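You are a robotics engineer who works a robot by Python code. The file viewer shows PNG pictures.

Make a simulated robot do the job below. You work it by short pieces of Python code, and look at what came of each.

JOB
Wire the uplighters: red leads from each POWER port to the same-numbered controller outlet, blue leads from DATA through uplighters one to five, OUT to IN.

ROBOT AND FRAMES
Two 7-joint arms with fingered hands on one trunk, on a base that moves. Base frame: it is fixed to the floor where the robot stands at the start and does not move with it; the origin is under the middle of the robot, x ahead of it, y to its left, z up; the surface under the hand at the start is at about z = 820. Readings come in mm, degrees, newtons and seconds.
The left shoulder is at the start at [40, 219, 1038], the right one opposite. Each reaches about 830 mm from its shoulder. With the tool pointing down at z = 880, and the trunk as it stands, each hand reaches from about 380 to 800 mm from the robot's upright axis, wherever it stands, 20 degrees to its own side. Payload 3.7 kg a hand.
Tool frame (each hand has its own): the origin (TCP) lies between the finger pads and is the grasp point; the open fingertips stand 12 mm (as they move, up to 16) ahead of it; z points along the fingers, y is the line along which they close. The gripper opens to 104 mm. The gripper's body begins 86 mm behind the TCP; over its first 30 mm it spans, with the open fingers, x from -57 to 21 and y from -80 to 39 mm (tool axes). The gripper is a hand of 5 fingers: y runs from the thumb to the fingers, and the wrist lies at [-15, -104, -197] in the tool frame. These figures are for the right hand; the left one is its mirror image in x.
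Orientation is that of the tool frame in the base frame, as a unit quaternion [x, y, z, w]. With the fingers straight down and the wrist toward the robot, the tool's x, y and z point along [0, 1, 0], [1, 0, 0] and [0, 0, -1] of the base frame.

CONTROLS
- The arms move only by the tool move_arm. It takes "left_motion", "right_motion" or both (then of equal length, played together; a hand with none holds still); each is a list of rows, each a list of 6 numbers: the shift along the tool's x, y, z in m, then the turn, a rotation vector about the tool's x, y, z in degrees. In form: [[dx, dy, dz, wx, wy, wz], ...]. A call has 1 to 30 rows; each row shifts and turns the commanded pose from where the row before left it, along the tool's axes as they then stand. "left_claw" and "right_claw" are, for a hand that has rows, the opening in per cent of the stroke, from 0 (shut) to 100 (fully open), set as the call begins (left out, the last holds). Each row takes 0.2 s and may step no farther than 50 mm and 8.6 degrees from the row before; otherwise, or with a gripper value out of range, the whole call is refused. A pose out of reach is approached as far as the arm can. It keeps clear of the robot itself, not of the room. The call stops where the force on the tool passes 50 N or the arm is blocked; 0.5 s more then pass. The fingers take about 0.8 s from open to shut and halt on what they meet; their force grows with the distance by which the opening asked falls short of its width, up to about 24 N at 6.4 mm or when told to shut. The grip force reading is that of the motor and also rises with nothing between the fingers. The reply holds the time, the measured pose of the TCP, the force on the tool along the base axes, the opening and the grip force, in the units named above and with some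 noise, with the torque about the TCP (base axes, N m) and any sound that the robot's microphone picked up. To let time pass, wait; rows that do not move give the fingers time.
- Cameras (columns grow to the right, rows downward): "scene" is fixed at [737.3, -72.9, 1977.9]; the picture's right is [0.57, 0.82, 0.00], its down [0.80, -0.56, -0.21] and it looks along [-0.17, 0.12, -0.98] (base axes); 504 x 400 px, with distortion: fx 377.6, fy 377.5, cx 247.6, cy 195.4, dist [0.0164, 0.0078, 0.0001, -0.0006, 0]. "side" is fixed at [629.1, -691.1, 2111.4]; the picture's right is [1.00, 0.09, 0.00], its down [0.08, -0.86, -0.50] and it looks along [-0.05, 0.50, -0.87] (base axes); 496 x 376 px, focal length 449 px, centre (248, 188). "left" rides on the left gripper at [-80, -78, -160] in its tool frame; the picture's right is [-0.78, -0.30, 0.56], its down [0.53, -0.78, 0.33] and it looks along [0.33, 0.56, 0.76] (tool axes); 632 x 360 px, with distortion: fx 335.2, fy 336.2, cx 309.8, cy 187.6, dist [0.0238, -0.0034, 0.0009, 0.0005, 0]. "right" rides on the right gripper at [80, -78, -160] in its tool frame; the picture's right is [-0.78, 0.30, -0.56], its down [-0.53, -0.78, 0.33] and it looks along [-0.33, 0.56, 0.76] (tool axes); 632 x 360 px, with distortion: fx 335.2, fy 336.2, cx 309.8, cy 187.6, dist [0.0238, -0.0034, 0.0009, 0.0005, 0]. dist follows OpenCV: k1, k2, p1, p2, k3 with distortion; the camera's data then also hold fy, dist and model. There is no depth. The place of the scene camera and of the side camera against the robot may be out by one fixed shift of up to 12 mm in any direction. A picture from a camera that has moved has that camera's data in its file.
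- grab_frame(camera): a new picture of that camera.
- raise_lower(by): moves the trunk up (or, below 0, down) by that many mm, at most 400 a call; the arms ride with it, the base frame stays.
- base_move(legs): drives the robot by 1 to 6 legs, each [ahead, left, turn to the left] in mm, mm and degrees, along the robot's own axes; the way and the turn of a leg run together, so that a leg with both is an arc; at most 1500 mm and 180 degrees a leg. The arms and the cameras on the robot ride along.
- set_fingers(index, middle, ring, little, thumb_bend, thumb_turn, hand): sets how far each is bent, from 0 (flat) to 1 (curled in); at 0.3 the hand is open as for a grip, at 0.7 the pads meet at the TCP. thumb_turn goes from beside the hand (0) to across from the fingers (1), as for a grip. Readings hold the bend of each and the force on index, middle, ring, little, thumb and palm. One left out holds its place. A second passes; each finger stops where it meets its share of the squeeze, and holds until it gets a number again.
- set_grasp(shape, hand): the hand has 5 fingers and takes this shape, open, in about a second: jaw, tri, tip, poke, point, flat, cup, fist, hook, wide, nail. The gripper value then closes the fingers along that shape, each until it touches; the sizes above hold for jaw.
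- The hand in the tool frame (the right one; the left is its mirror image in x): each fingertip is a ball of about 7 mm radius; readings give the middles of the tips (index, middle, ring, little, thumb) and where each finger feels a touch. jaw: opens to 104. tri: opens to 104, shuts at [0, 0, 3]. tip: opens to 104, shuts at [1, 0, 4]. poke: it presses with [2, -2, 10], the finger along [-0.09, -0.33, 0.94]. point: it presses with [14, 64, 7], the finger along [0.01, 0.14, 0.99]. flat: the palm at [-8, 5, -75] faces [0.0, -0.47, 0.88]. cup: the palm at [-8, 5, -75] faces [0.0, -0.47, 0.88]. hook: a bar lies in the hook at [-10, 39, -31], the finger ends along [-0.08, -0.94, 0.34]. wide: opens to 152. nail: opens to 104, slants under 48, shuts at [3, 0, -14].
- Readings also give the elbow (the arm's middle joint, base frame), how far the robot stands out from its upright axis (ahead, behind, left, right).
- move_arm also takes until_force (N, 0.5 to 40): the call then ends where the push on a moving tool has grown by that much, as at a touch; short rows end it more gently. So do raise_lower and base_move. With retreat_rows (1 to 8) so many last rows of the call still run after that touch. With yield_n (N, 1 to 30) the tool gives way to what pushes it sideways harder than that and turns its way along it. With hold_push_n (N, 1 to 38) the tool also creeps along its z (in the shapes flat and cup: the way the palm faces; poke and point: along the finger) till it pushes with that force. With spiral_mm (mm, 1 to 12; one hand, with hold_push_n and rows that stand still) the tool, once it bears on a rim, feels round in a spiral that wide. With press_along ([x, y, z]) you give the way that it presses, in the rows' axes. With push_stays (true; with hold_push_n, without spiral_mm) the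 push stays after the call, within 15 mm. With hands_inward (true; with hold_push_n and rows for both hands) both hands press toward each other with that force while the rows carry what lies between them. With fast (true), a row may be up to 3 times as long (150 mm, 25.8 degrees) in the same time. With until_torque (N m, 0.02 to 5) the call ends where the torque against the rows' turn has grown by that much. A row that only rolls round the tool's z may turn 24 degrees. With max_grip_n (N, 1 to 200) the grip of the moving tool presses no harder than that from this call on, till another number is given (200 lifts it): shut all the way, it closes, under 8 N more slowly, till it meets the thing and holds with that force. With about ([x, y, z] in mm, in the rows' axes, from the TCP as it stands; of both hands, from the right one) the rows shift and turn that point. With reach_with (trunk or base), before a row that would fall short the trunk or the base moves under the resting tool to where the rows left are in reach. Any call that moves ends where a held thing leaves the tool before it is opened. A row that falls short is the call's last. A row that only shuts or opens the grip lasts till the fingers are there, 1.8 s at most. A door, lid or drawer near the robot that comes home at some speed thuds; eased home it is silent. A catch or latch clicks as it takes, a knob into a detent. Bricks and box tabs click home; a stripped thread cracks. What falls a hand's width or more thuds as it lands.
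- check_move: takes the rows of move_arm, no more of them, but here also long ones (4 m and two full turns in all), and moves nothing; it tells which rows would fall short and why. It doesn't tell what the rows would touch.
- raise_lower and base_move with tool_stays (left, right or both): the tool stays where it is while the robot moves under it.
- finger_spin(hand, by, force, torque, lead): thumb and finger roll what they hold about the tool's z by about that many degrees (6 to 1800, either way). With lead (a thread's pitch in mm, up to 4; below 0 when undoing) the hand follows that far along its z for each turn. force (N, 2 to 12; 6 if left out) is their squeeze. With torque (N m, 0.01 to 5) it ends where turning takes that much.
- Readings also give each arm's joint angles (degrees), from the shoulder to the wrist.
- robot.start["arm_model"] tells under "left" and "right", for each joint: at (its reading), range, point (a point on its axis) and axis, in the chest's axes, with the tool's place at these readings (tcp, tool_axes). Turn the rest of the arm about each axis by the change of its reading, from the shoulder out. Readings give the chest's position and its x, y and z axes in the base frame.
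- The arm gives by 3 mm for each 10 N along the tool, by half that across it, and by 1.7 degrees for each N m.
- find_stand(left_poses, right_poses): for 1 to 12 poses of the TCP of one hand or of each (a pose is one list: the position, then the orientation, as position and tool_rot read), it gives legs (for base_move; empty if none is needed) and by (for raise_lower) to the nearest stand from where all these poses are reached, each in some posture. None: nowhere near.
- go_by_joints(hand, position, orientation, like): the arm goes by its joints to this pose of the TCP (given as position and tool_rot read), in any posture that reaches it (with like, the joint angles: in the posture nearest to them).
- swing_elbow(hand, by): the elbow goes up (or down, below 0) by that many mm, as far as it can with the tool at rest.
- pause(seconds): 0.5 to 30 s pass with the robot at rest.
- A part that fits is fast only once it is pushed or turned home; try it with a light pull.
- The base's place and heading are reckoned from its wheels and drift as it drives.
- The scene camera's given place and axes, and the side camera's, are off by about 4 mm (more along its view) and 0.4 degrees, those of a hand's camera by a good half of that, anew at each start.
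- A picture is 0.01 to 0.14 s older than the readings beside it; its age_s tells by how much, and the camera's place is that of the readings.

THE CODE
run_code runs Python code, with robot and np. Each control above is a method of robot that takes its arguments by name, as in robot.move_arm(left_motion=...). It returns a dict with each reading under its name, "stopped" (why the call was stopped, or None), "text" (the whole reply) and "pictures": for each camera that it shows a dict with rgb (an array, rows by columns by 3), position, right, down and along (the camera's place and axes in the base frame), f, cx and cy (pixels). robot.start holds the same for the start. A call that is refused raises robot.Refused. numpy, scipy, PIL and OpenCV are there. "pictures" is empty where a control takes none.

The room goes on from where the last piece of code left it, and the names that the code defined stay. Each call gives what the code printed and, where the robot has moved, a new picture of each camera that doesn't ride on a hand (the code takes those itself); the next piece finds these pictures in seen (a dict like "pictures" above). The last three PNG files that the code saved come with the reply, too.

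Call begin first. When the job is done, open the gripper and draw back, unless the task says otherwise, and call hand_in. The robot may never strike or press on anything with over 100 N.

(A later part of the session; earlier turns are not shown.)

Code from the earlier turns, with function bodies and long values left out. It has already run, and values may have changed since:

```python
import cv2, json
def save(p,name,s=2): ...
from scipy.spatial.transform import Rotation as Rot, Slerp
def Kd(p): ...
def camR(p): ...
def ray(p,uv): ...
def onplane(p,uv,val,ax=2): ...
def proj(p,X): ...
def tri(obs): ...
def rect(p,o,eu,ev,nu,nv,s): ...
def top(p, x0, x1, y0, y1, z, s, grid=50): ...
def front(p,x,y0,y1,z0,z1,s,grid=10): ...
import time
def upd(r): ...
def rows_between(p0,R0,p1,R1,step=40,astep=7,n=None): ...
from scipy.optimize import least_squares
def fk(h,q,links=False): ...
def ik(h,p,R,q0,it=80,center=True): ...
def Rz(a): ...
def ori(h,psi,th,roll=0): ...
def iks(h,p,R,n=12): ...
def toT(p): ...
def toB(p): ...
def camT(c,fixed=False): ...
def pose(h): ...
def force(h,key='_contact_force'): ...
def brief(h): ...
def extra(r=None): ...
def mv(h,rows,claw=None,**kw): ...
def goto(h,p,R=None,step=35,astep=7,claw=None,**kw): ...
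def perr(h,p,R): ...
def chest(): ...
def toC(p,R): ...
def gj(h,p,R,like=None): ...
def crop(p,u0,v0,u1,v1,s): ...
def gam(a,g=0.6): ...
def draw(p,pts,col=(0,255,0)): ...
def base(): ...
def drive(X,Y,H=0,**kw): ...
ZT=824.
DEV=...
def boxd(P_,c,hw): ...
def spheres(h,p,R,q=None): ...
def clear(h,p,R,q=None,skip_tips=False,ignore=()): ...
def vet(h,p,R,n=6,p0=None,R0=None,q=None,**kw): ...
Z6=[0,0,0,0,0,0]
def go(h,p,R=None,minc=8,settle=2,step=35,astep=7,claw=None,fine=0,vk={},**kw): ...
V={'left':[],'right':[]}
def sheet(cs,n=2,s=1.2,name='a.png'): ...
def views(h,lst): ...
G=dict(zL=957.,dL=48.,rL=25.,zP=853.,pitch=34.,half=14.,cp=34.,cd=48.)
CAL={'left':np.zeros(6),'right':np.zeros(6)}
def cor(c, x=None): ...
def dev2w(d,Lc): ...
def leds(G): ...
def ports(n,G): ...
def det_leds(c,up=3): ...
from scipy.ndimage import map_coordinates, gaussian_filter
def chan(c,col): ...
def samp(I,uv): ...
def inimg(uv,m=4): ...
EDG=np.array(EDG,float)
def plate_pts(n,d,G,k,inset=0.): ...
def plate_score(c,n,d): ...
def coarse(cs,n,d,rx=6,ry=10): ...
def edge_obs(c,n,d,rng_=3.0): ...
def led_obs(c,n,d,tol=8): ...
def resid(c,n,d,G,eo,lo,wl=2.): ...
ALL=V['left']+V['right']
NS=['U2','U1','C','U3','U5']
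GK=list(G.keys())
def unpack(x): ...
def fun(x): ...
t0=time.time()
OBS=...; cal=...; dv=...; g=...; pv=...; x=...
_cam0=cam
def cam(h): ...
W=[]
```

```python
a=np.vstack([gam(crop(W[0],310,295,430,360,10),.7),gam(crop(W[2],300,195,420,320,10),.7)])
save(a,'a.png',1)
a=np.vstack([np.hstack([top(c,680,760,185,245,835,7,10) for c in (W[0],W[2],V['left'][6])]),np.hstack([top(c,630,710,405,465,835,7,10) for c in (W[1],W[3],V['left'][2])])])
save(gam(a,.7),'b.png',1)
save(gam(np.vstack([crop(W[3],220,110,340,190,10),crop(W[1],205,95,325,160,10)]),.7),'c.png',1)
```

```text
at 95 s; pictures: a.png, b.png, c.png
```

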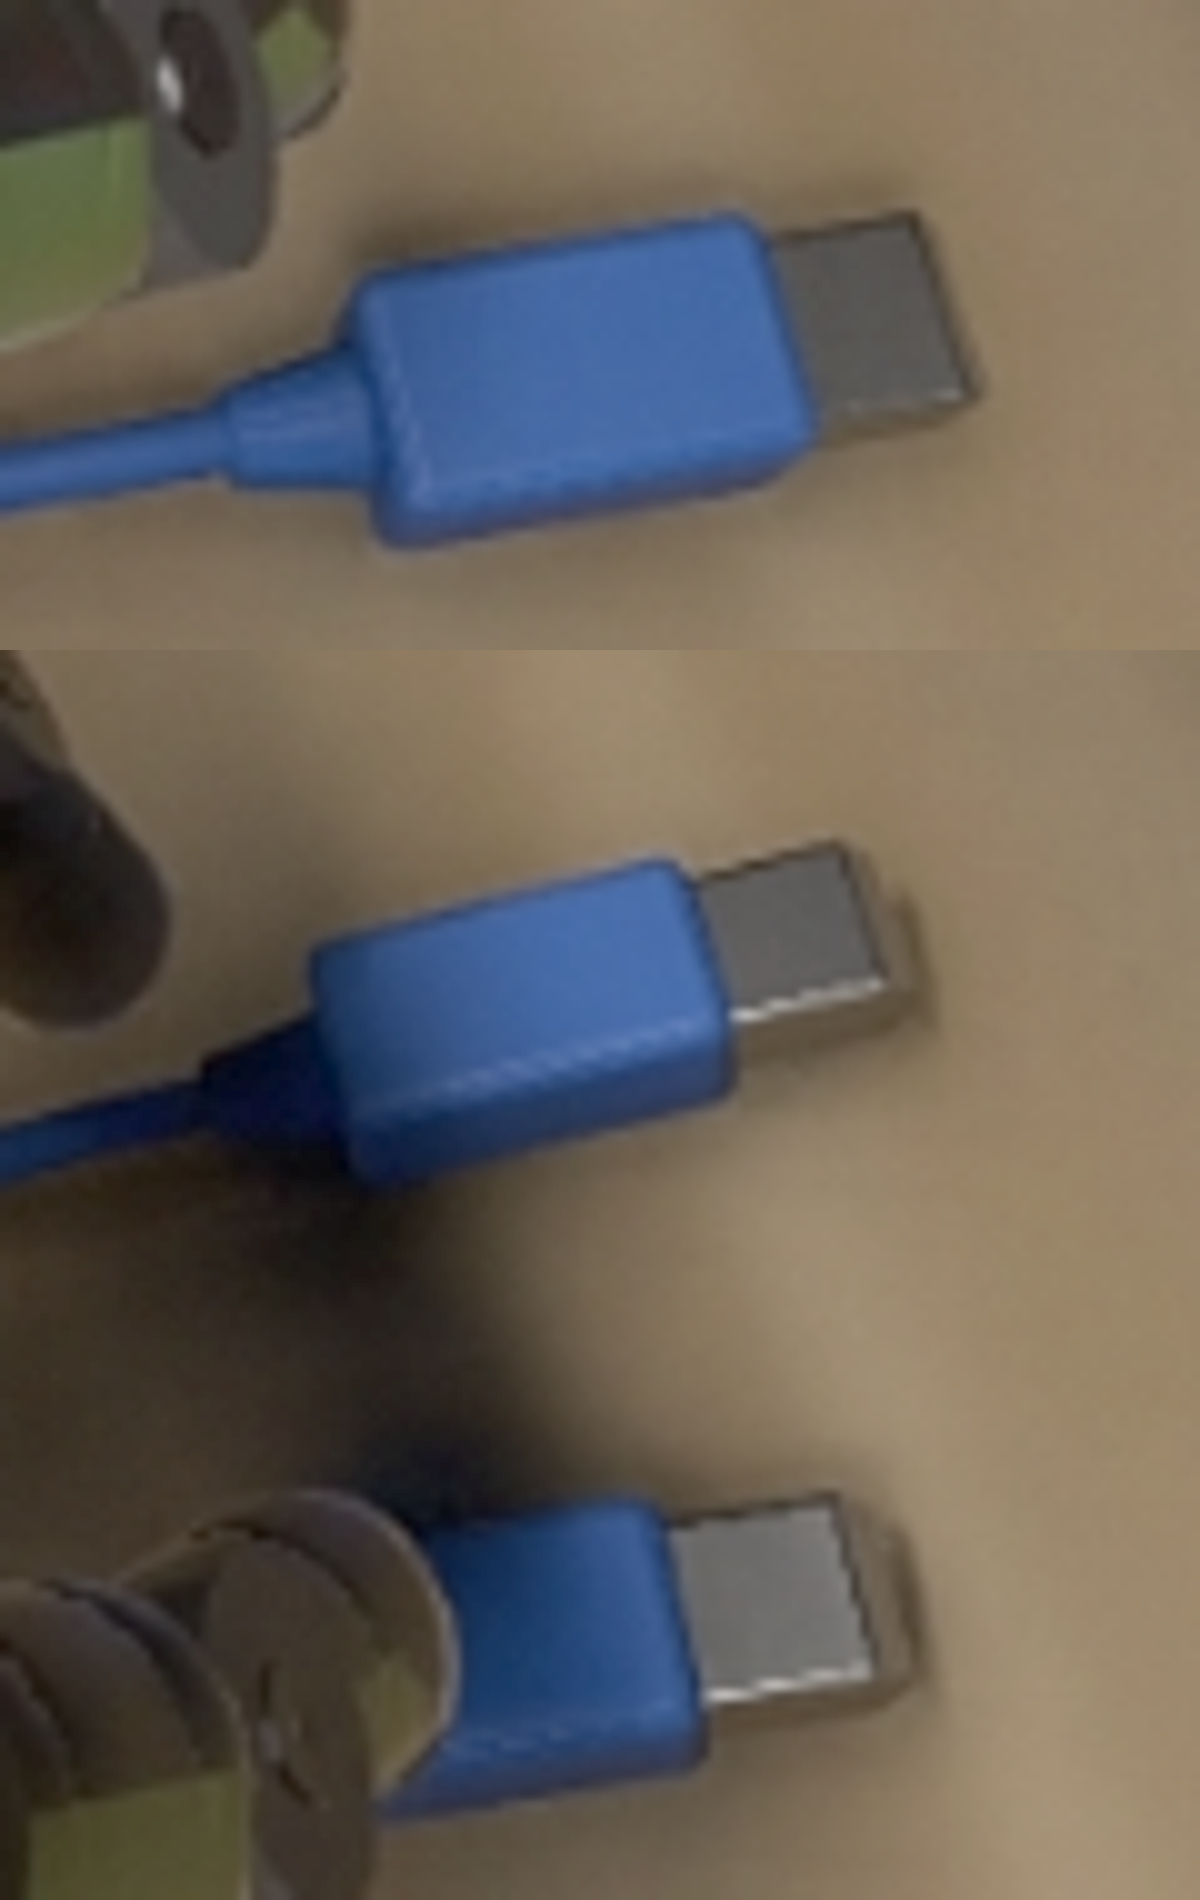

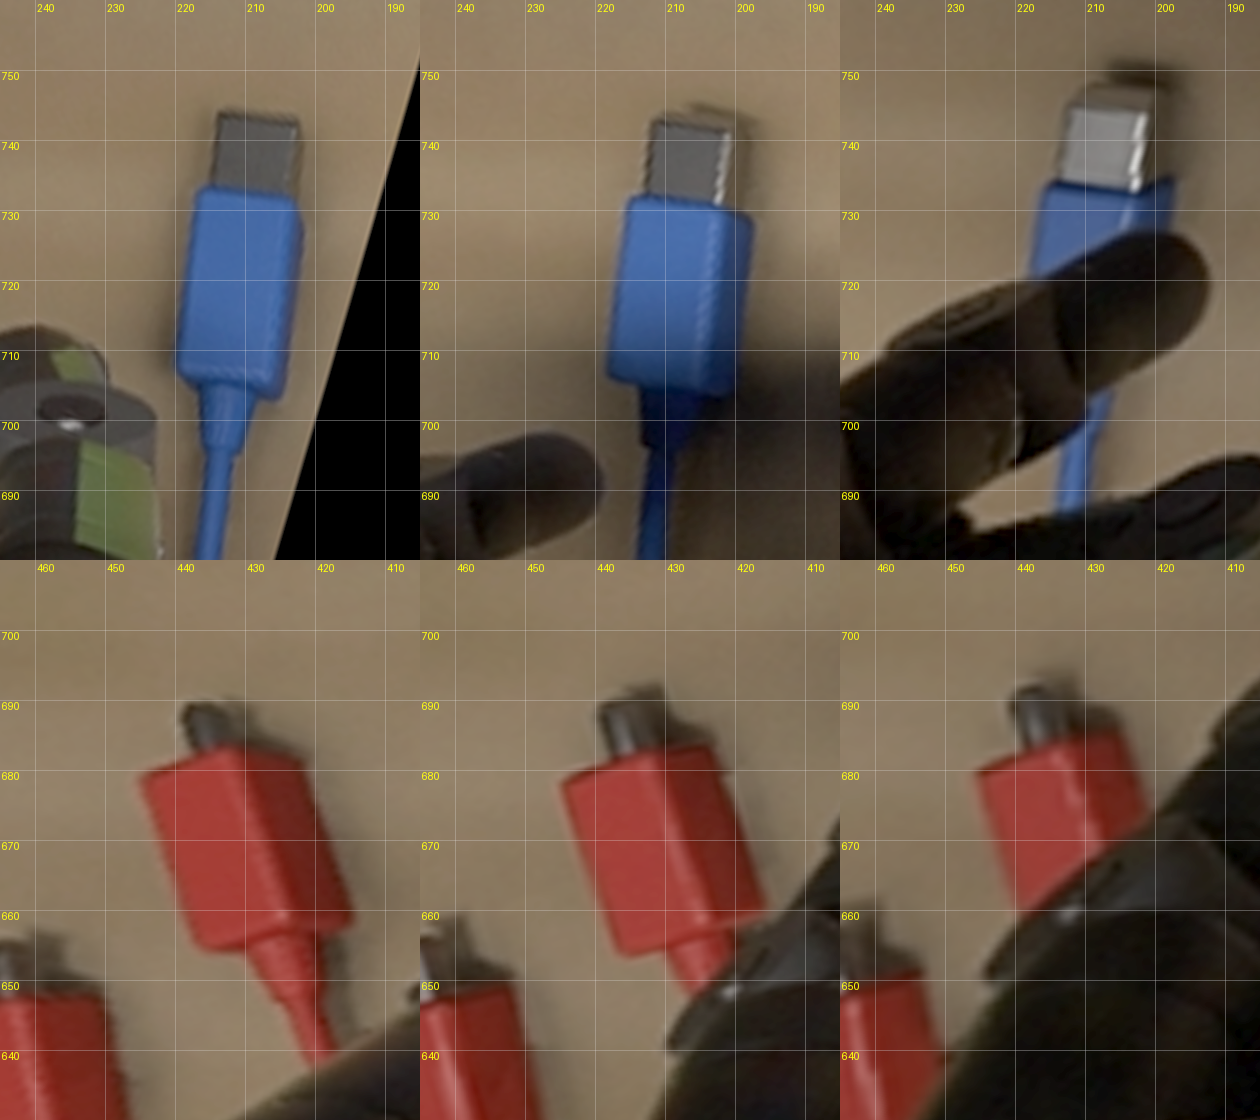

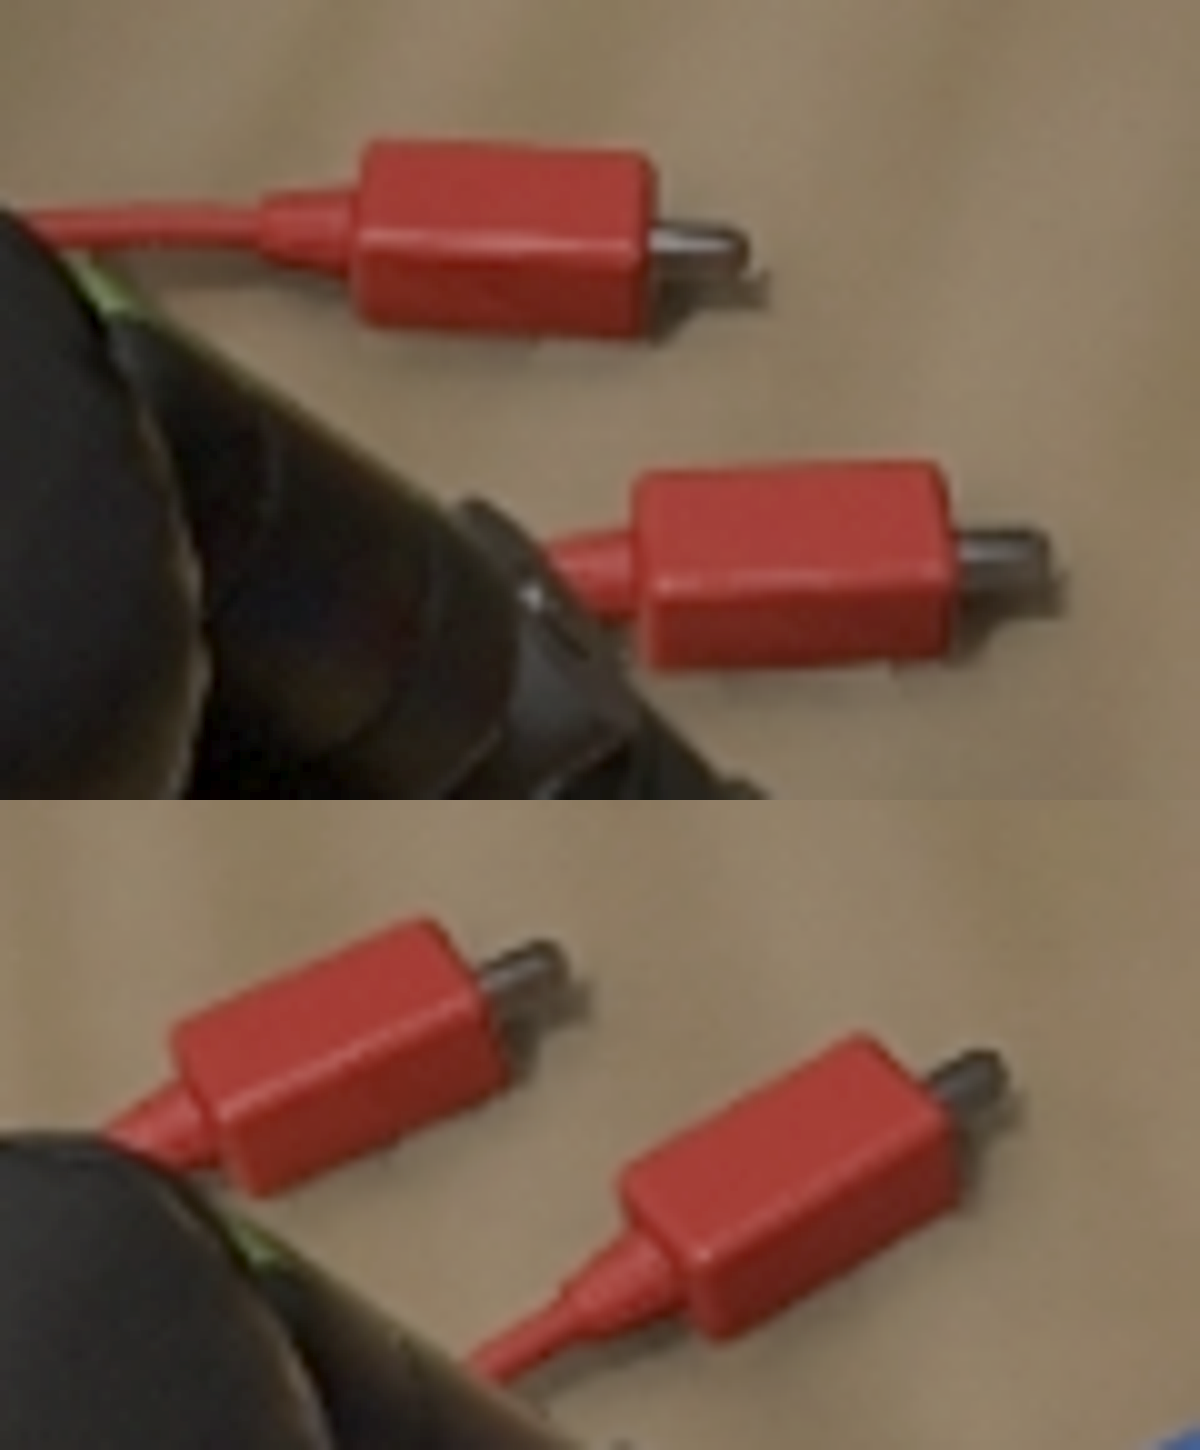

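```python
from scipy.spatial import ConvexHull
PD={'r':dict(L=26.,W=14.,H=14.,nl=9.,nw=5.,nh=5.),'b':dict(L=28.,W=16.,H=12.,nl=12.,nw=12.,nh=7.)}
_s=np.array([[np.cos(a)*np.cos(b),np.sin(a)*np.cos(b),np.sin(b)] for a,b in [(0,0),(np.pi/4,0),(np.pi/2,0),(0,np.pi/4),(np.pi/2,np.pi/4),(np.pi/4,.6),(0,np.pi/2)]])
SG=np.array([[a,b,c] for a in(1,-1) for b in(1,-1) for c in(1,-1)],float)
def rbox(L,W,H,r=1.8): return (SG[:,None]*(np.array([L/2-r,W/2-r,H/2-r])+r*_s)[None]).reshape(-1,3)
def pchan(c,col):
    key='pc'+col
    if key not in c:
        a=c['rgb'].astype(float); c[key]=a[...,0]-1.25*a[...,1] if col=='r' else a[...,2]-0.62*a[...,0]
    return c[key]
def hull(c,X):
    uv=proj(c,X); return uv[ConvexHull(uv).vertices]
def sdist(Hh,E):
    t=np.roll(Hh,-1,0)-Hh; t/=np.linalg.norm(t,axis=1)[:,None]+1e-12; n=np.c_[t[:,1],-t[:,0]]
    return (E@n.T-np.sum(Hh*n,1)).max(1)
def hull_samples(Hh,ds=1.5):
    t=np.roll(Hh,-1,0)-Hh; ln=np.linalg.norm(t,axis=1); cum=np.r_[0,np.cumsum(ln)]; s=np.arange(0,cum[-1],ds); i=np.searchsorted(cum,s,'right')-1
    t=t/(ln[:,None]+1e-12); return Hh[i]+t[i]*(s-cum[i])[:,None],np.c_[t[i,1],-t[i,0]]
def sil_obs(c,col,X,rg=4,dark_ok=False):
    uv=proj(c,X)
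    if not inimg(uv).any() or uv.min()<-500: return np.zeros((0,2))
    U,N=hull_samples(hull(c,X)); I=pchan(c,col); a=c['rgb'].astype(float); out=[]
    s=np.arange(-rg-3,rg+3.01,.25)
    for u,n in zip(U,N):
        if not inimg(u,5): continue
        pr=samp(I,u+s[:,None]*n); g=pr[:-12]-pr[12:]; g[:6]=0; g[-6:]=0; i=g.argmax(); k=i+6
        if g[i]<14 or k<13 or k>len(s)-14: continue
        hi,lo=pr[k-9],pr[k+9]
        if hi<22 or lo>0.35*hi+4: continue
        lv=(hi+lo)/2; j=np.where((pr[k-8:k+8]>=lv)&(pr[k-7:k+9]<lv))[0]
        if not len(j): continue
        j=j[-1]+k-8; s0=s[j]+.25*(pr[j]-lv)/(pr[j]-pr[j+1]); e=u+s0*n
        o=e+4*n; og=samp(a[...,0],o[None])[0]; ob=samp(a[...,2],o[None])[0]
        if not dark_ok and (og<30 or og<1.3*ob): continue
        out.append(e)
    return np.array(out).reshape(-1,2)
def plugX(col,p,R,D=None):
    D=D or PD[col]; return p+rbox(D['L'],D['W'],D['H'])@R.T
def tpose(col,x,D=None,zt=None): return np.array([x[0],x[1],(ZT if zt is None else zt)+(D or PD[col])['H']/2]),Rz(x[2])
def wire(c,col,p,R,s=8,half=(45,32),cen=None,g=.7,extra_pts=None):
    u0=np.round(proj(c,p if cen is None else cen)).astype(int); D=PD[col]
    pad=np.pad(c['rgb'],((300,300),(300,300),(0,0))); x0,y0=u0[0]-half[0],u0[1]-half[1]
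    im=np.ascontiguousarray(gam(crop(pad,x0+300,y0+300,x0+300+2*half[0],y0+300+2*half[1],s),g))
    f=lambda uv:np.round((uv-[x0,y0]+.5)*s).astype(np.int32)
    cv2.polylines(im,[f(hull(c,plugX(col,p,R)))],True,(0,255,0),1)
    if col=='b':
        B=p+(SG*[D['nl']/2,D['nw']/2,D['nh']/2]+[D['L']/2+D['nl']/2,0,0])@R.T; uv=f(proj(c,B))
        for i in range(8):
            for j in range(i):
                if np.abs(SG[i]-SG[j]).sum()==2 and (SG[i][2]>0 or SG[j][2]>0 or SG[i][0]+SG[j][0]>0): cv2.line(im,tuple(uv[i]),tuple(uv[j]),(255,255,0),1)
    else:
        t=np.linspace(0,2*np.pi,16); B=np.vstack([np.c_[0*t+xx,D['nw']/2*np.cos(t),D['nw']/2*np.sin(t)] for xx in(D['L']/2,D['L']/2+D['nl'])])
        cv2.polylines(im,[f(hull(c,p+B@R.T))],True,(255,255,0),1)
    if extra_pts is not None:
        for e in f(np.array(extra_pts).reshape(-1,2)): cv2.circle(im,tuple(e),2,(255,0,255),-1)
    return im
def rob(r,s=.5): r=r/s; return np.sign(r)*np.sqrt(2*np.log1p(r*r/2))
PL={'RA1':['r',668,432,17],'RA2':['r',634,463,17],'BA1':['b',702,383,8],'BA2':['b',707,341,4],'BB1':['b',718,211,-5],'BB2':['b',698,171,-9]}
VV=W+V['left']
keys=list(PL); x=np.r_[np.ravel([PL[k][1:] for k in keys]),26,14,14,28,16,12,824.].astype(float)
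for it,rg in enumerate((6,4,3,2)):
    def un(x): return {'r':dict(zip('LWH',x[18:21])),'b':dict(zip('LWH',x[21:24]))},x[24]
    Dd,zt=un(x); ob=[]
    for i,k in enumerate(keys):
        col=PL[k][0]
        for c in VV:
            E=sil_obs(c,col,plugX(col,*tpose(col,x[3*i:3*i+3],Dd[col],zt),Dd[col]),rg)
            if len(E)>30: ob.append((i,col,c,E))
    def f(x):
        Dd,zt=un(x); return np.concatenate([rob(sdist(hull(c,plugX(col,*tpose(col,x[3*i:3*i+3],Dd[col],zt),Dd[col])),E),.7) for i,col,c,E in ob])
    sol=least_squares(f,x,max_nfev=10); x=sol.x; print(len(ob),sol.cost/len(sol.fun),np.round(x,1))
```

```text
42 0.3797688796810811 [668.4 437.1  19.  632.5 469.1  12.3 699.  387.3  10.6 703.9 344.4   5.6 719.7 212.4  -5.9 699.5 172.3 -11.7  28.2  14.5  12.6  27.8  13.6  13.4 820.1]
45 0.3640808702557387 [668.5 437.2  19.  632.6 469.1  12.2 699.  387.4  10.2 703.6 344.5   6.2 719.6 212.5  -6.3 699.2 172.5 -11.4  27.9  14.3  12.8  27.   13.5  13.2 820. ]
44 0.3542712316065494 [668.5 437.2  18.8 632.6 469.2  12.1 698.9 387.5  10.2 703.5 344.5   5.9 719.7 212.4  -6.3 699.3 172.4 -11.5  27.9  14.4  12.7  27.   13.7  13.1 820. ]
43 0.3158596669559411 [668.4 437.3  19.  632.5 469.3  12.  698.9 387.4  10.2 703.6 344.5   5.8 719.5 212.4  -6.1 699.2 172.4 -11.4  27.8  14.7  12.5  27.   13.7  13.1 820. ]
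at 95 s; pictures: none, as the robot has not moved
```

```python
Dd,zt=un(x); ZT=820.
for col in 'rb': PD[col].update(Dd[col])
ims=[]
for k,c in [('BB1',W[0]),('BB1',W[2]),('BA2',W[1]),('RA1',W[1]),('RA1',W[3]),('RA2',W[0])]:
    i=keys.index(k); col=PL[k][0]; p,R=tpose(col,x[3*i:3*i+3])
    ims.append(wire(c,col,p,R,9,(40,26),extra_pts=sil_obs(c,col,plugX(col,p,R),2)))
sheet(ims,2,1)
for i,k in enumerate(keys): PL[k][1:]=list(x[3*i:3*i+3])
```

```text
at 95 s; pictures: a.png
```

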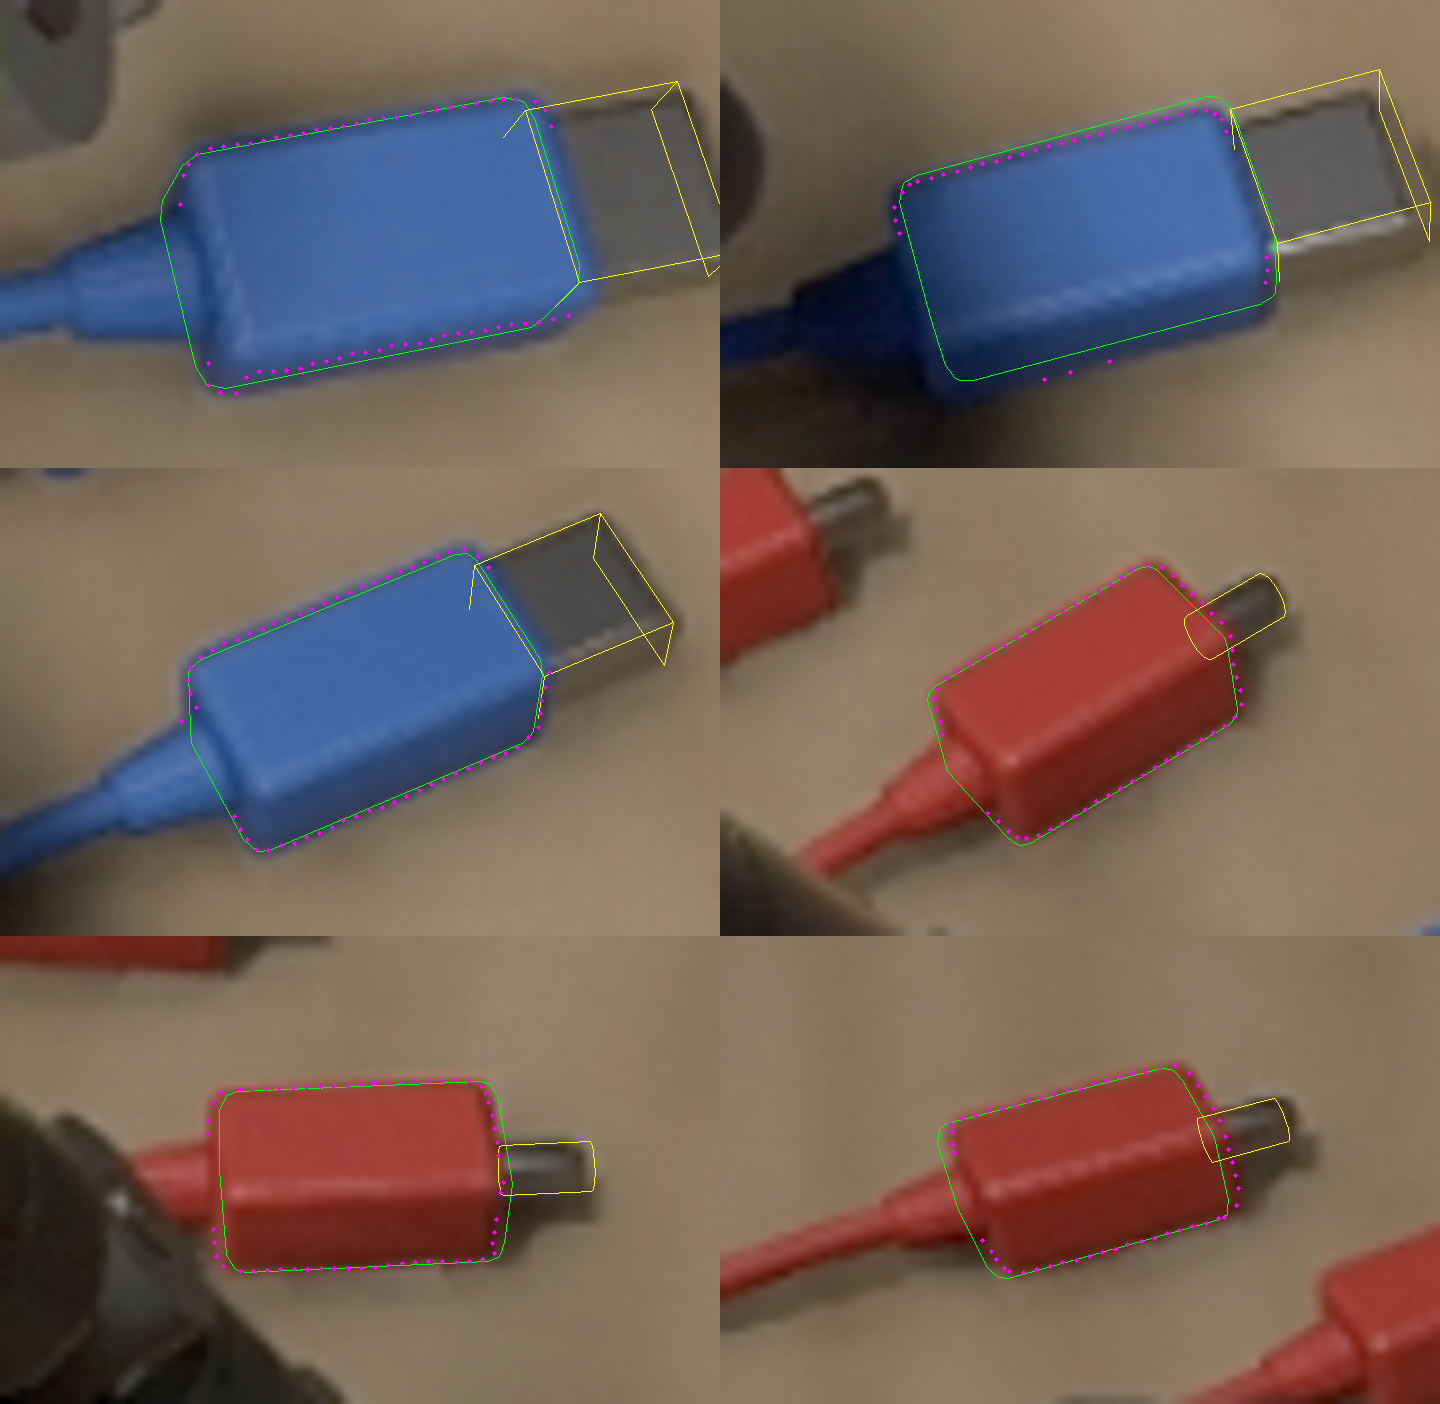

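```python
PD['r'].update(L=28.,W=14.6,H=13.,nl=9.,nw=5.); PD['b'].update(L=27.6,W=14.4,H=13.,nl=11.5,nw=11.5,nh=7.)
TH=60; PIN=np.array([0,0,3.7])
def fit_table(cs,col,x0,rgs=(7,4,2.5),search=0,dark_ok=False):
    x=np.array(x0,float)
    if search:
        best=(-1e9,None); g=np.array([[a,b,6.5] for a in(-11,-5,0,5,11) for b in(-5,0,5)],float)
        o=np.array([[a,b,0] for a in(-10,0,10) for b in(-15,15)]+[[19,-5,0],[19,5,0],[19,0,0],[-20,-10,0],[-20,10,0]],float)
        dd=np.array([[a,b,0] for a in np.arange(-search,search+.1,2) for b in np.arange(-search,search+.1,2)])
        for da in(-15,-7,0,7,15):
            p,R=tpose(col,x+[0,0,da]); s=0
            for c in cs:
                I=np.clip(pchan(c,col),0,45); s=s+samp(I,proj(c,p+dd[:,None]+(g@R.T)[None])).sum(1)-samp(I,proj(c,p+dd[:,None]+(o@R.T)[None])).sum(1)
            if s.max()>best[0]: best=(s.max(),x+dd[s.argmax()]+[0,0,da])
        x=best[1]
    for rg in rgs:
        ob=[(c,sil_obs(c,col,plugX(col,*tpose(col,x)),rg,dark_ok)) for c in cs]; ob=[o for o in ob if len(o[1])>10]
        if not ob: raise RuntimeError('plug not seen')
        f=lambda x:np.concatenate([rob(sdist(hull(c,plugX(col,*tpose(col,x))),E),.8) for c,E in ob])
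        sol=least_squares(f,x,max_nfev=15); x=sol.x
    return x,sum(len(o[1]) for o in ob),round(sol.cost/len(sol.fun),2)
def at(h,pt,psi,th=None,roll=0):
    R=ori(h,psi,TH if th is None else th,roll); return np.array(pt,float)-R@PIN,R
def look_plug(h,k,back=32,up=42,search=8,dpsi=0):
    col,X,Y,a=PL[k]; fw=Rz(a)@[1,0,0]; lat=(Rz(a)@[0,1,0])*(1 if h=='right' else -1)
    go(h,*at(h,np.array([X,Y,ZT+up])-back*fw+8*lat,a+dpsi),settle=3,claw=27)
    c=cam(h); x,n,cost=fit_table([c],col,[X,Y,a],search=search); print(k,'fit',x,'n',n,'cost',cost,'shift',x-[X,Y,a]); PL[k][1:]=list(x)
    return c,wire(c,col,*tpose(col,x),6,(60,40))
def touch_down(h,k,along=0.):
    col,X,Y,a=PL[k]; P0=np.array([X,Y,ZT])+along*(Rz(a)@[1,0,0])
    go(h,*at(h,P0+[0,0,32],a),settle=0,minc=3)
    go(h,*at(h,P0+[0,0,14],a),minc=0,step=10,fine=2)
    p,R=pose(h); r=mv(h,rows_between(p,R,p+[0,0,-10],R,step=1.0),until_force=2.5)
    brief(h); print('pinch z',(pose(h)[0]+pose(h)[1]@PIN)-P0)
c,w=look_plug('left','BB1'); touch_down('left','BB1'); c2=cam('left')
save(np.vstack([w,wire(c2,'b',*tpose('b',PL['BB1'][1:]),6,(60,40))]),'a.png',1)
```

```text
BB1 fit [718.8 213.3  -7. ] n 65 cost 0.03 shift [-0.7  0.8 -0.8]
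  >> stopped in row 8 (left hand): the force on the tool changed by as much as was asked; the commanded pose now lies on the row's line, as far along as the tool got ['left_touch: [-, -, -, -, [5.2, -23.9, 12.1]]', "stopped in row 8 (left hand): the force on the tool changed by as much as was asked; the commanded pose now lies on the row's line, as far along as the tool got"]
l t 102.2 p [718.5 212.4 832. ] F [ 0.5 -0.3  1.2] w 27.3 ff [0.0, 0.0, 0.1, 0.0, 1.0, 0.0] q [  96   21 -121   77 -123   80  -20] stop: stopped in row 8 (left hand): the force on the tool changed by as much as was asked; the commanded pose now lies on the row's line, as far along as the tool got
pinch z [ 1.5 -1.1  8.8]
at 102 s; pictures: scene, side, a.png
```

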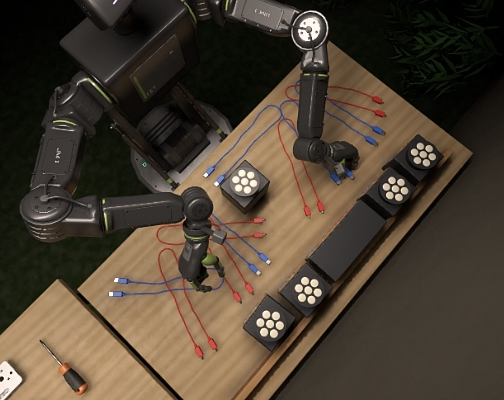

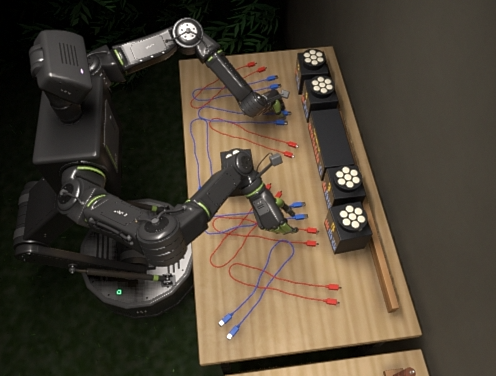

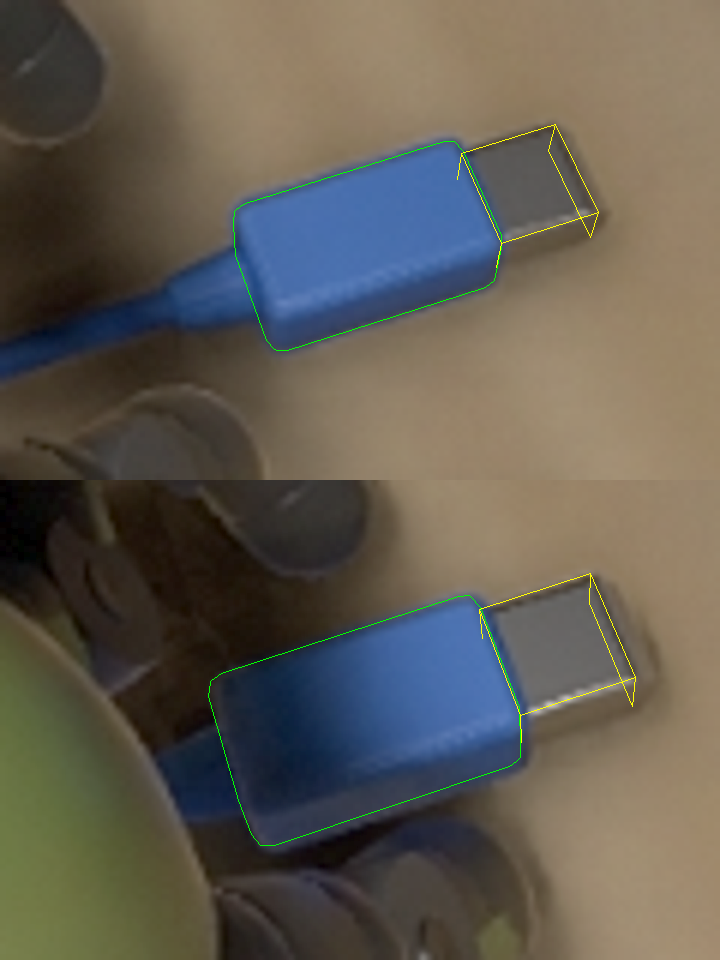

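```python
h='left'
p,R=pose(h); mv(h,rows_between(p,R,p+[0,0,.4],R)+[Z6])
r=mv(h,[Z6]*3,0); brief(h); print(r[h+'_fingertips'],r[h+'_grip_force'],r[h+'_bend'])
c3=cam(h); pg,Rg=pose(h)
p,R=pose(h); r=mv(h,rows_between(p,R,p+[-10,0,27],R,step=8)+[Z6]*2); brief(h); print(r[h+'_fingertips'])
c4=cam(h); p,R=pose(h)
pp,Rp=tpose('b',PL['BB1'][1:]); hp,hR=Rg.T@(pp-pg),Rg.T@Rp; print(hp)
save(np.vstack([wire(c3,'b',pp,Rp,7,(70,45)),wire(c4,'b',p+R@hp,R@hR,7,(70,45))]),'a.png',1); save(gam(c4['rgb'],.7),'b.png',2)
```

```text
>> None ['left_touch: [-, -, -, -, [6.0, -24.4, 10.6]]']
  >> None ['left_touch: [[-1.1, 5.1, 3.4], -, -, -, [-0.1, -10.3, 1.8]]']
l t 104.5 p [718.5 212.5 831.8] F [-0.1  0.1 -0.2] w 12.6 ff [9.8, 0.0, 0.0, 0.0, 9.9, 0.1] q [  96   21 -121   77 -123   80  -20] stop: None
[[-1.4, 9.4, 2.4], [9.4, -3.0, -53.0], [25.0, -7.8, -61.1], [36.0, -7.3, -67.0], [-0.9, -14.6, 1.6]] 10.5 [0.68, 0.97, 0.99, 1.0, 0.63, 1.0]
  >> None ['left_touch: [[-0.5, 4.3, 2.9], -, -, -, [0.0, -9.7, 3.2]]']
l t 105.9 p [707.4 213.4 858.1] F [-0.3  0.8 -0.9] w 12.4 ff [9.4, 0.1, 0.0, 0.0, 9.3, 0.0] q [ 100   23 -120   82 -122   82  -20] stop: None
[[-1.4, 9.7, 3.5], [8.4, -2.6, -58.1], [24.8, -5.1, -65.3], [37.0, -4.7, -71.7], [-0.9, -14.6, 1.6]]
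[2.5 0.8 4.7]
at 106 s; pictures: scene, side, a.png, b.png
```

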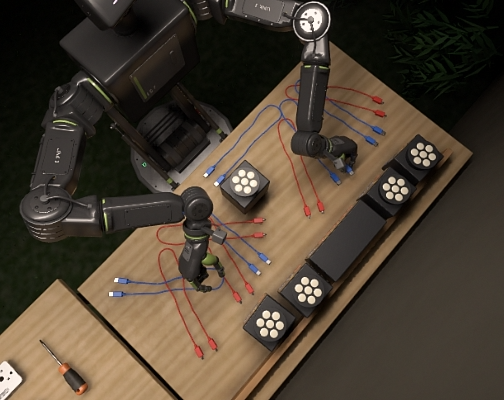

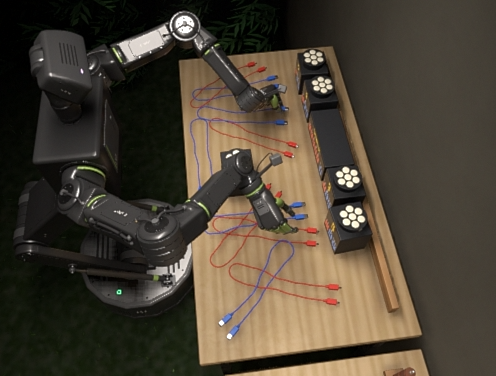

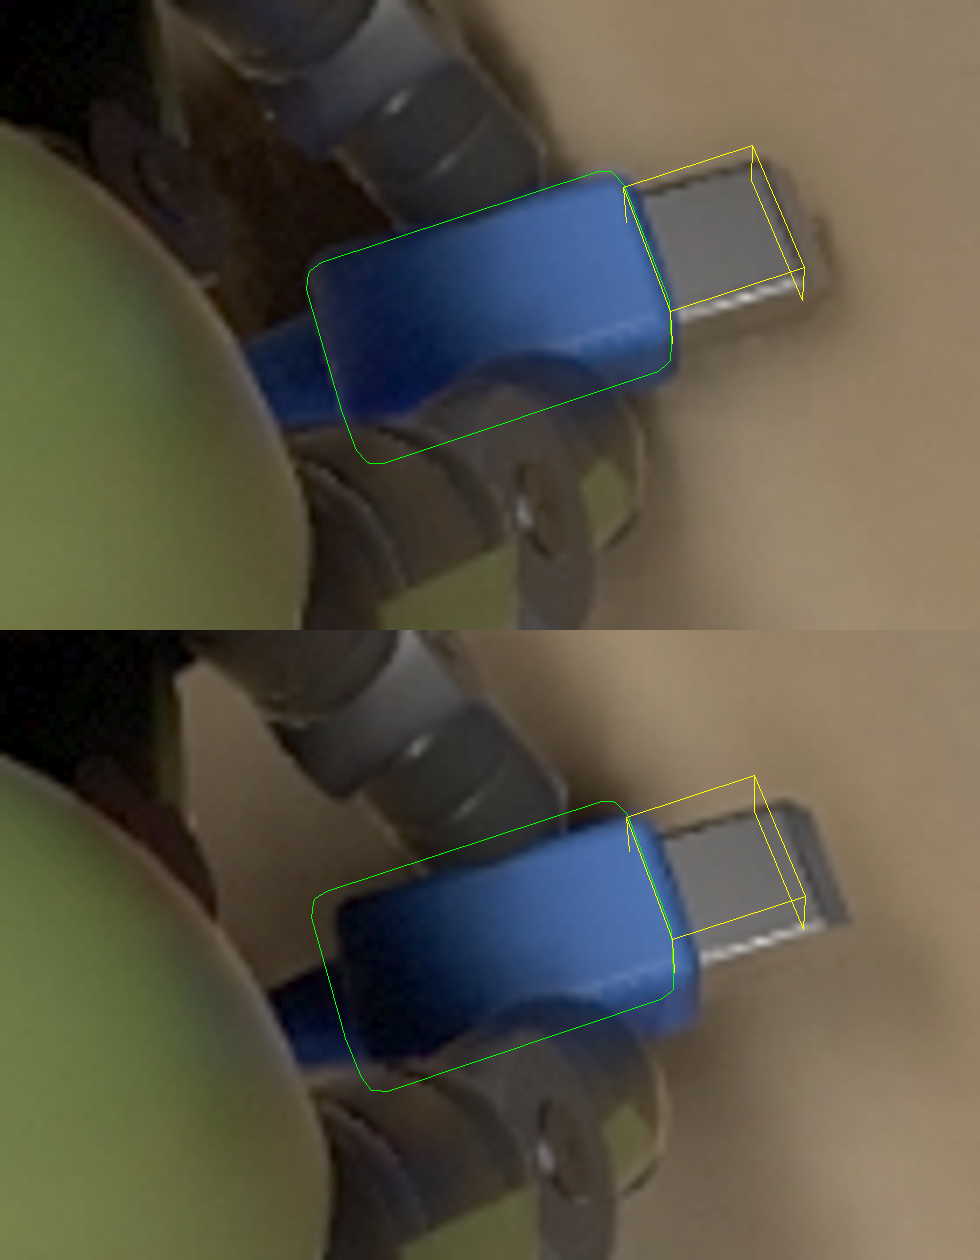

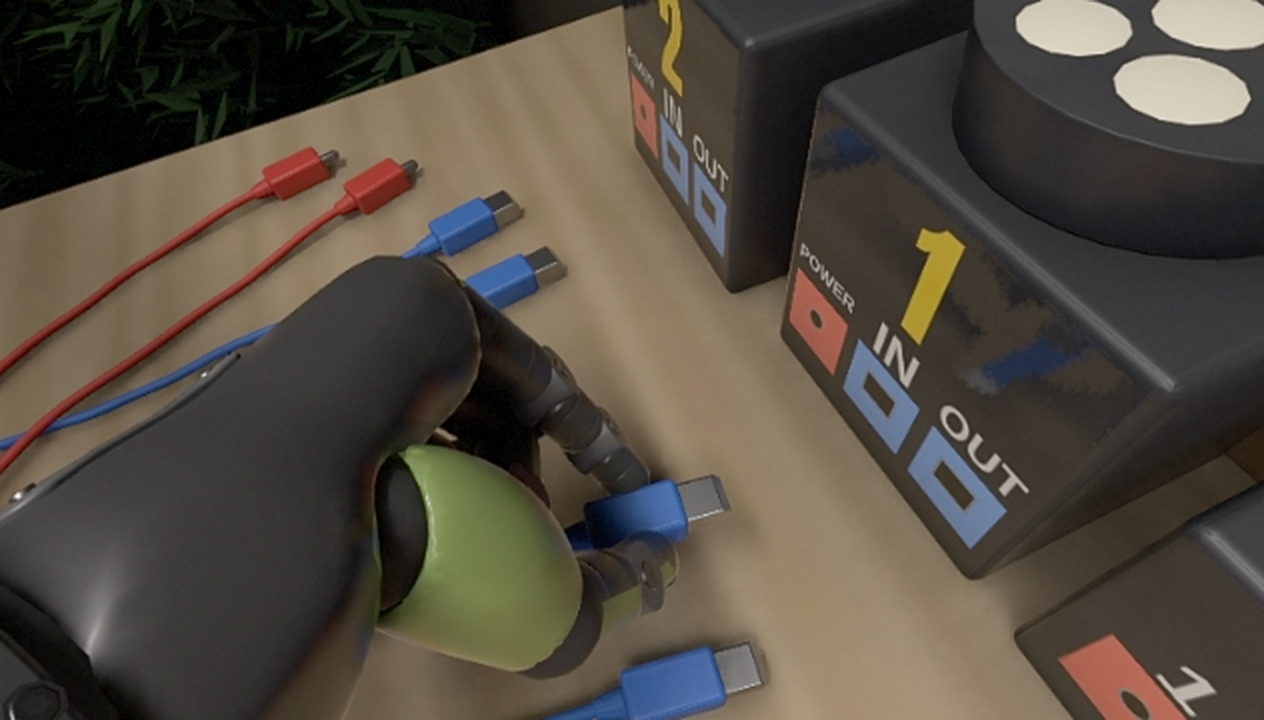

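```python
def nchan(c,col):
    key='nc'+col
    if key not in c:
        a=cv2.GaussianBlur(c['rgb'].astype(float),(0,0),.5)
        c[key]=100*((a[...,0]-1.25*a[...,1])/(a[...,0]+14) if col=='r' else (a[...,2]-0.5*a[...,0]-0.5*a[...,1])/(a[...,2]+14))
    return c[key]
def sil2(c,col,X,rg=4):
    U,N=hull_samples(hull(c,X),1.2); I=nchan(c,col); out=[]; s=np.arange(-rg-3,rg+3.01,.25); Y=chan(c,'y')
    for u,n in zip(U,N):
        if not inimg(u,5): continue
        pr=samp(I,u+s[:,None]*n); g=pr[:-12]-pr[12:]; g[:6]=0; g[-6:]=0; i=g.argmax(); k=i+6
        if g[i]<14 or k<13 or k>len(s)-14: continue
        hi,lo=pr[k-9],pr[k+9]
        if hi<26 or lo>0.3*hi+4: continue
        # final place from the un-normalised colour, which mixes linearly
        pr=samp(pchan(c,col),u+s[:,None]*n); hi,lo=pr[k-9],pr[k+9]
        if hi-lo<9: continue
        lv=(hi+lo)/2; j=np.where((pr[k-8:k+8]>=lv)&(pr[k-7:k+9]<lv))[0]
        if not len(j): continue
        j=j[-1]+k-8; out.append(u+(s[j]+.25*(pr[j]-lv)/(pr[j]-pr[j+1]))*n)
    return np.array(out).reshape(-1,2)
HELD={}
def thumb_mask(c,E):
    # drop edge points that lie on the thumb, which hides the plug's near side
    h=c['hand']; t=c['tips'][4]; sx=1 if h=='right' else -1
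    B=np.array([t,t+[0,-3,-8],t+[0,-7,-18],t+[0,-12,-28],[0,-42,-62]],float); rr=np.array([10.,11,12,12,19])
    Bw=c['tp']+B@c['tR'].T; u=proj(c,Bw); rp=rr*335/np.linalg.norm(Bw-c['position'],axis=1)
    return (np.linalg.norm(E[:,None]-u[None],axis=2)>rp[None]+1.5).all(1)
def fit_held(h,c,sig=(5,3,.5,1.5,1.0,6),rgs=(6,4,2.5),store=True):
    H=HELD[h]; col=H['col']; hp,hR=H['p0'],H['R0']; x=np.array(H.get('x',np.zeros(6)))
    def P_(x): return hp+hR@x[:3],hR@Rot.from_rotvec(x[3:],degrees=True).as_matrix()
    def Wd(x):
        a,b=P_(x); return c['tp']+c['tR']@a,c['tR']@b
    for rg in rgs:
        E=sil2(c,col,plugX(col,*Wd(x)),rg); E=E[thumb_mask(c,E)]
        sol=least_squares(lambda x:np.r_[rob(sdist(hull(c,plugX(col,*Wd(x))),E),.7)*.5,x/np.array(sig)],x,max_nfev=20); x=sol.x
    if store: H['x']=x; H['p'],H['R']=P_(x)
    print('held fit',x,'n',len(E),'cost',round(sol.cost/max(1,len(E)),3))
    return wire(c,col,*Wd(x),7,(52,36),cen=Wd(x)[0]+Wd(x)[1]@[8,0,0],extra_pts=E)
def fit_dev(cs,n,search=(4,4),free_yaw=True,show=True):
    d=np.array(DEV[n],float); d0=d.copy()
    if search: d=np.array(coarse(cs,n,d,*search)[0])
    for rg in(3,2):
        ob=[(c,edge_obs(c,n,d,rg),led_obs(c,n,d,6)) for c in cs]
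        f=lambda x:np.r_[np.concatenate([rob(resid(c,n,x[:3],dict(G,zP=G['zP']+x[3],zL=G['zL']+x[3]),eo,lo),.5) for c,eo,lo in ob]),(x[2]-d0[2])/(2 if free_yaw else .05),x[3]/.2]
        sol=least_squares(f,np.r_[d,0],max_nfev=15); d=sol.x[:3]
    print(n,'fit',np.round(d,2),'shift',np.round(d-d0,2),'dz',round(sol.x[3],2),'edges',sum(len(o[1]) for o in ob),'leds',sum(len(o[2]) for o in ob),'cost',round(sol.cost/len(sol.fun),2))
    return list(d)
def port(n,name):
    y=[p[1] for p in ports(n,G) if p[0]==name][0]; return dev2w(DEV[n],[0,y,G['zP']]),Rz(DEV[n][2])
def overlay(c,ns,s=2,g=.7):
    im=np.ascontiguousarray(gam(crop(c,0,0,632,360,s),g))
    for n in ns:
        for nm,y,col in ports(n,G):
            hh=G['half']; B=dev2w(DEV[n],[[0,y+a*hh,G['zP']+b*hh] for a,b in((1,1),(1,-1),(-1,-1),(-1,1))]); uv=proj(c,B)
            if uv.min()>-300: cv2.polylines(im,[np.round((uv+.5)*s).astype(np.int32)],True,(0,255,0),1)
    return im
PD['b']['nl']=14.
HELD['left']=dict(col='b',p0=hp,R0=hR)
w=fit_held('left',c4); save(w,'a.png',1.3)
d=fit_dev([c4],'U1'); save(overlay(c4,['U1','U2','C']),'b.png',1)
```

```text
held fit [ 1.4 -1.9  0.  -0.2 -0.1 -1.7] n 63 cost 0.037
U1 fit [793.7 215.4   0.2] shift [-0.1  0.1  0.1] dz -0.35 edges 60 leds 1 cost 0.08
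at 106 s; pictures: a.png, b.png
```

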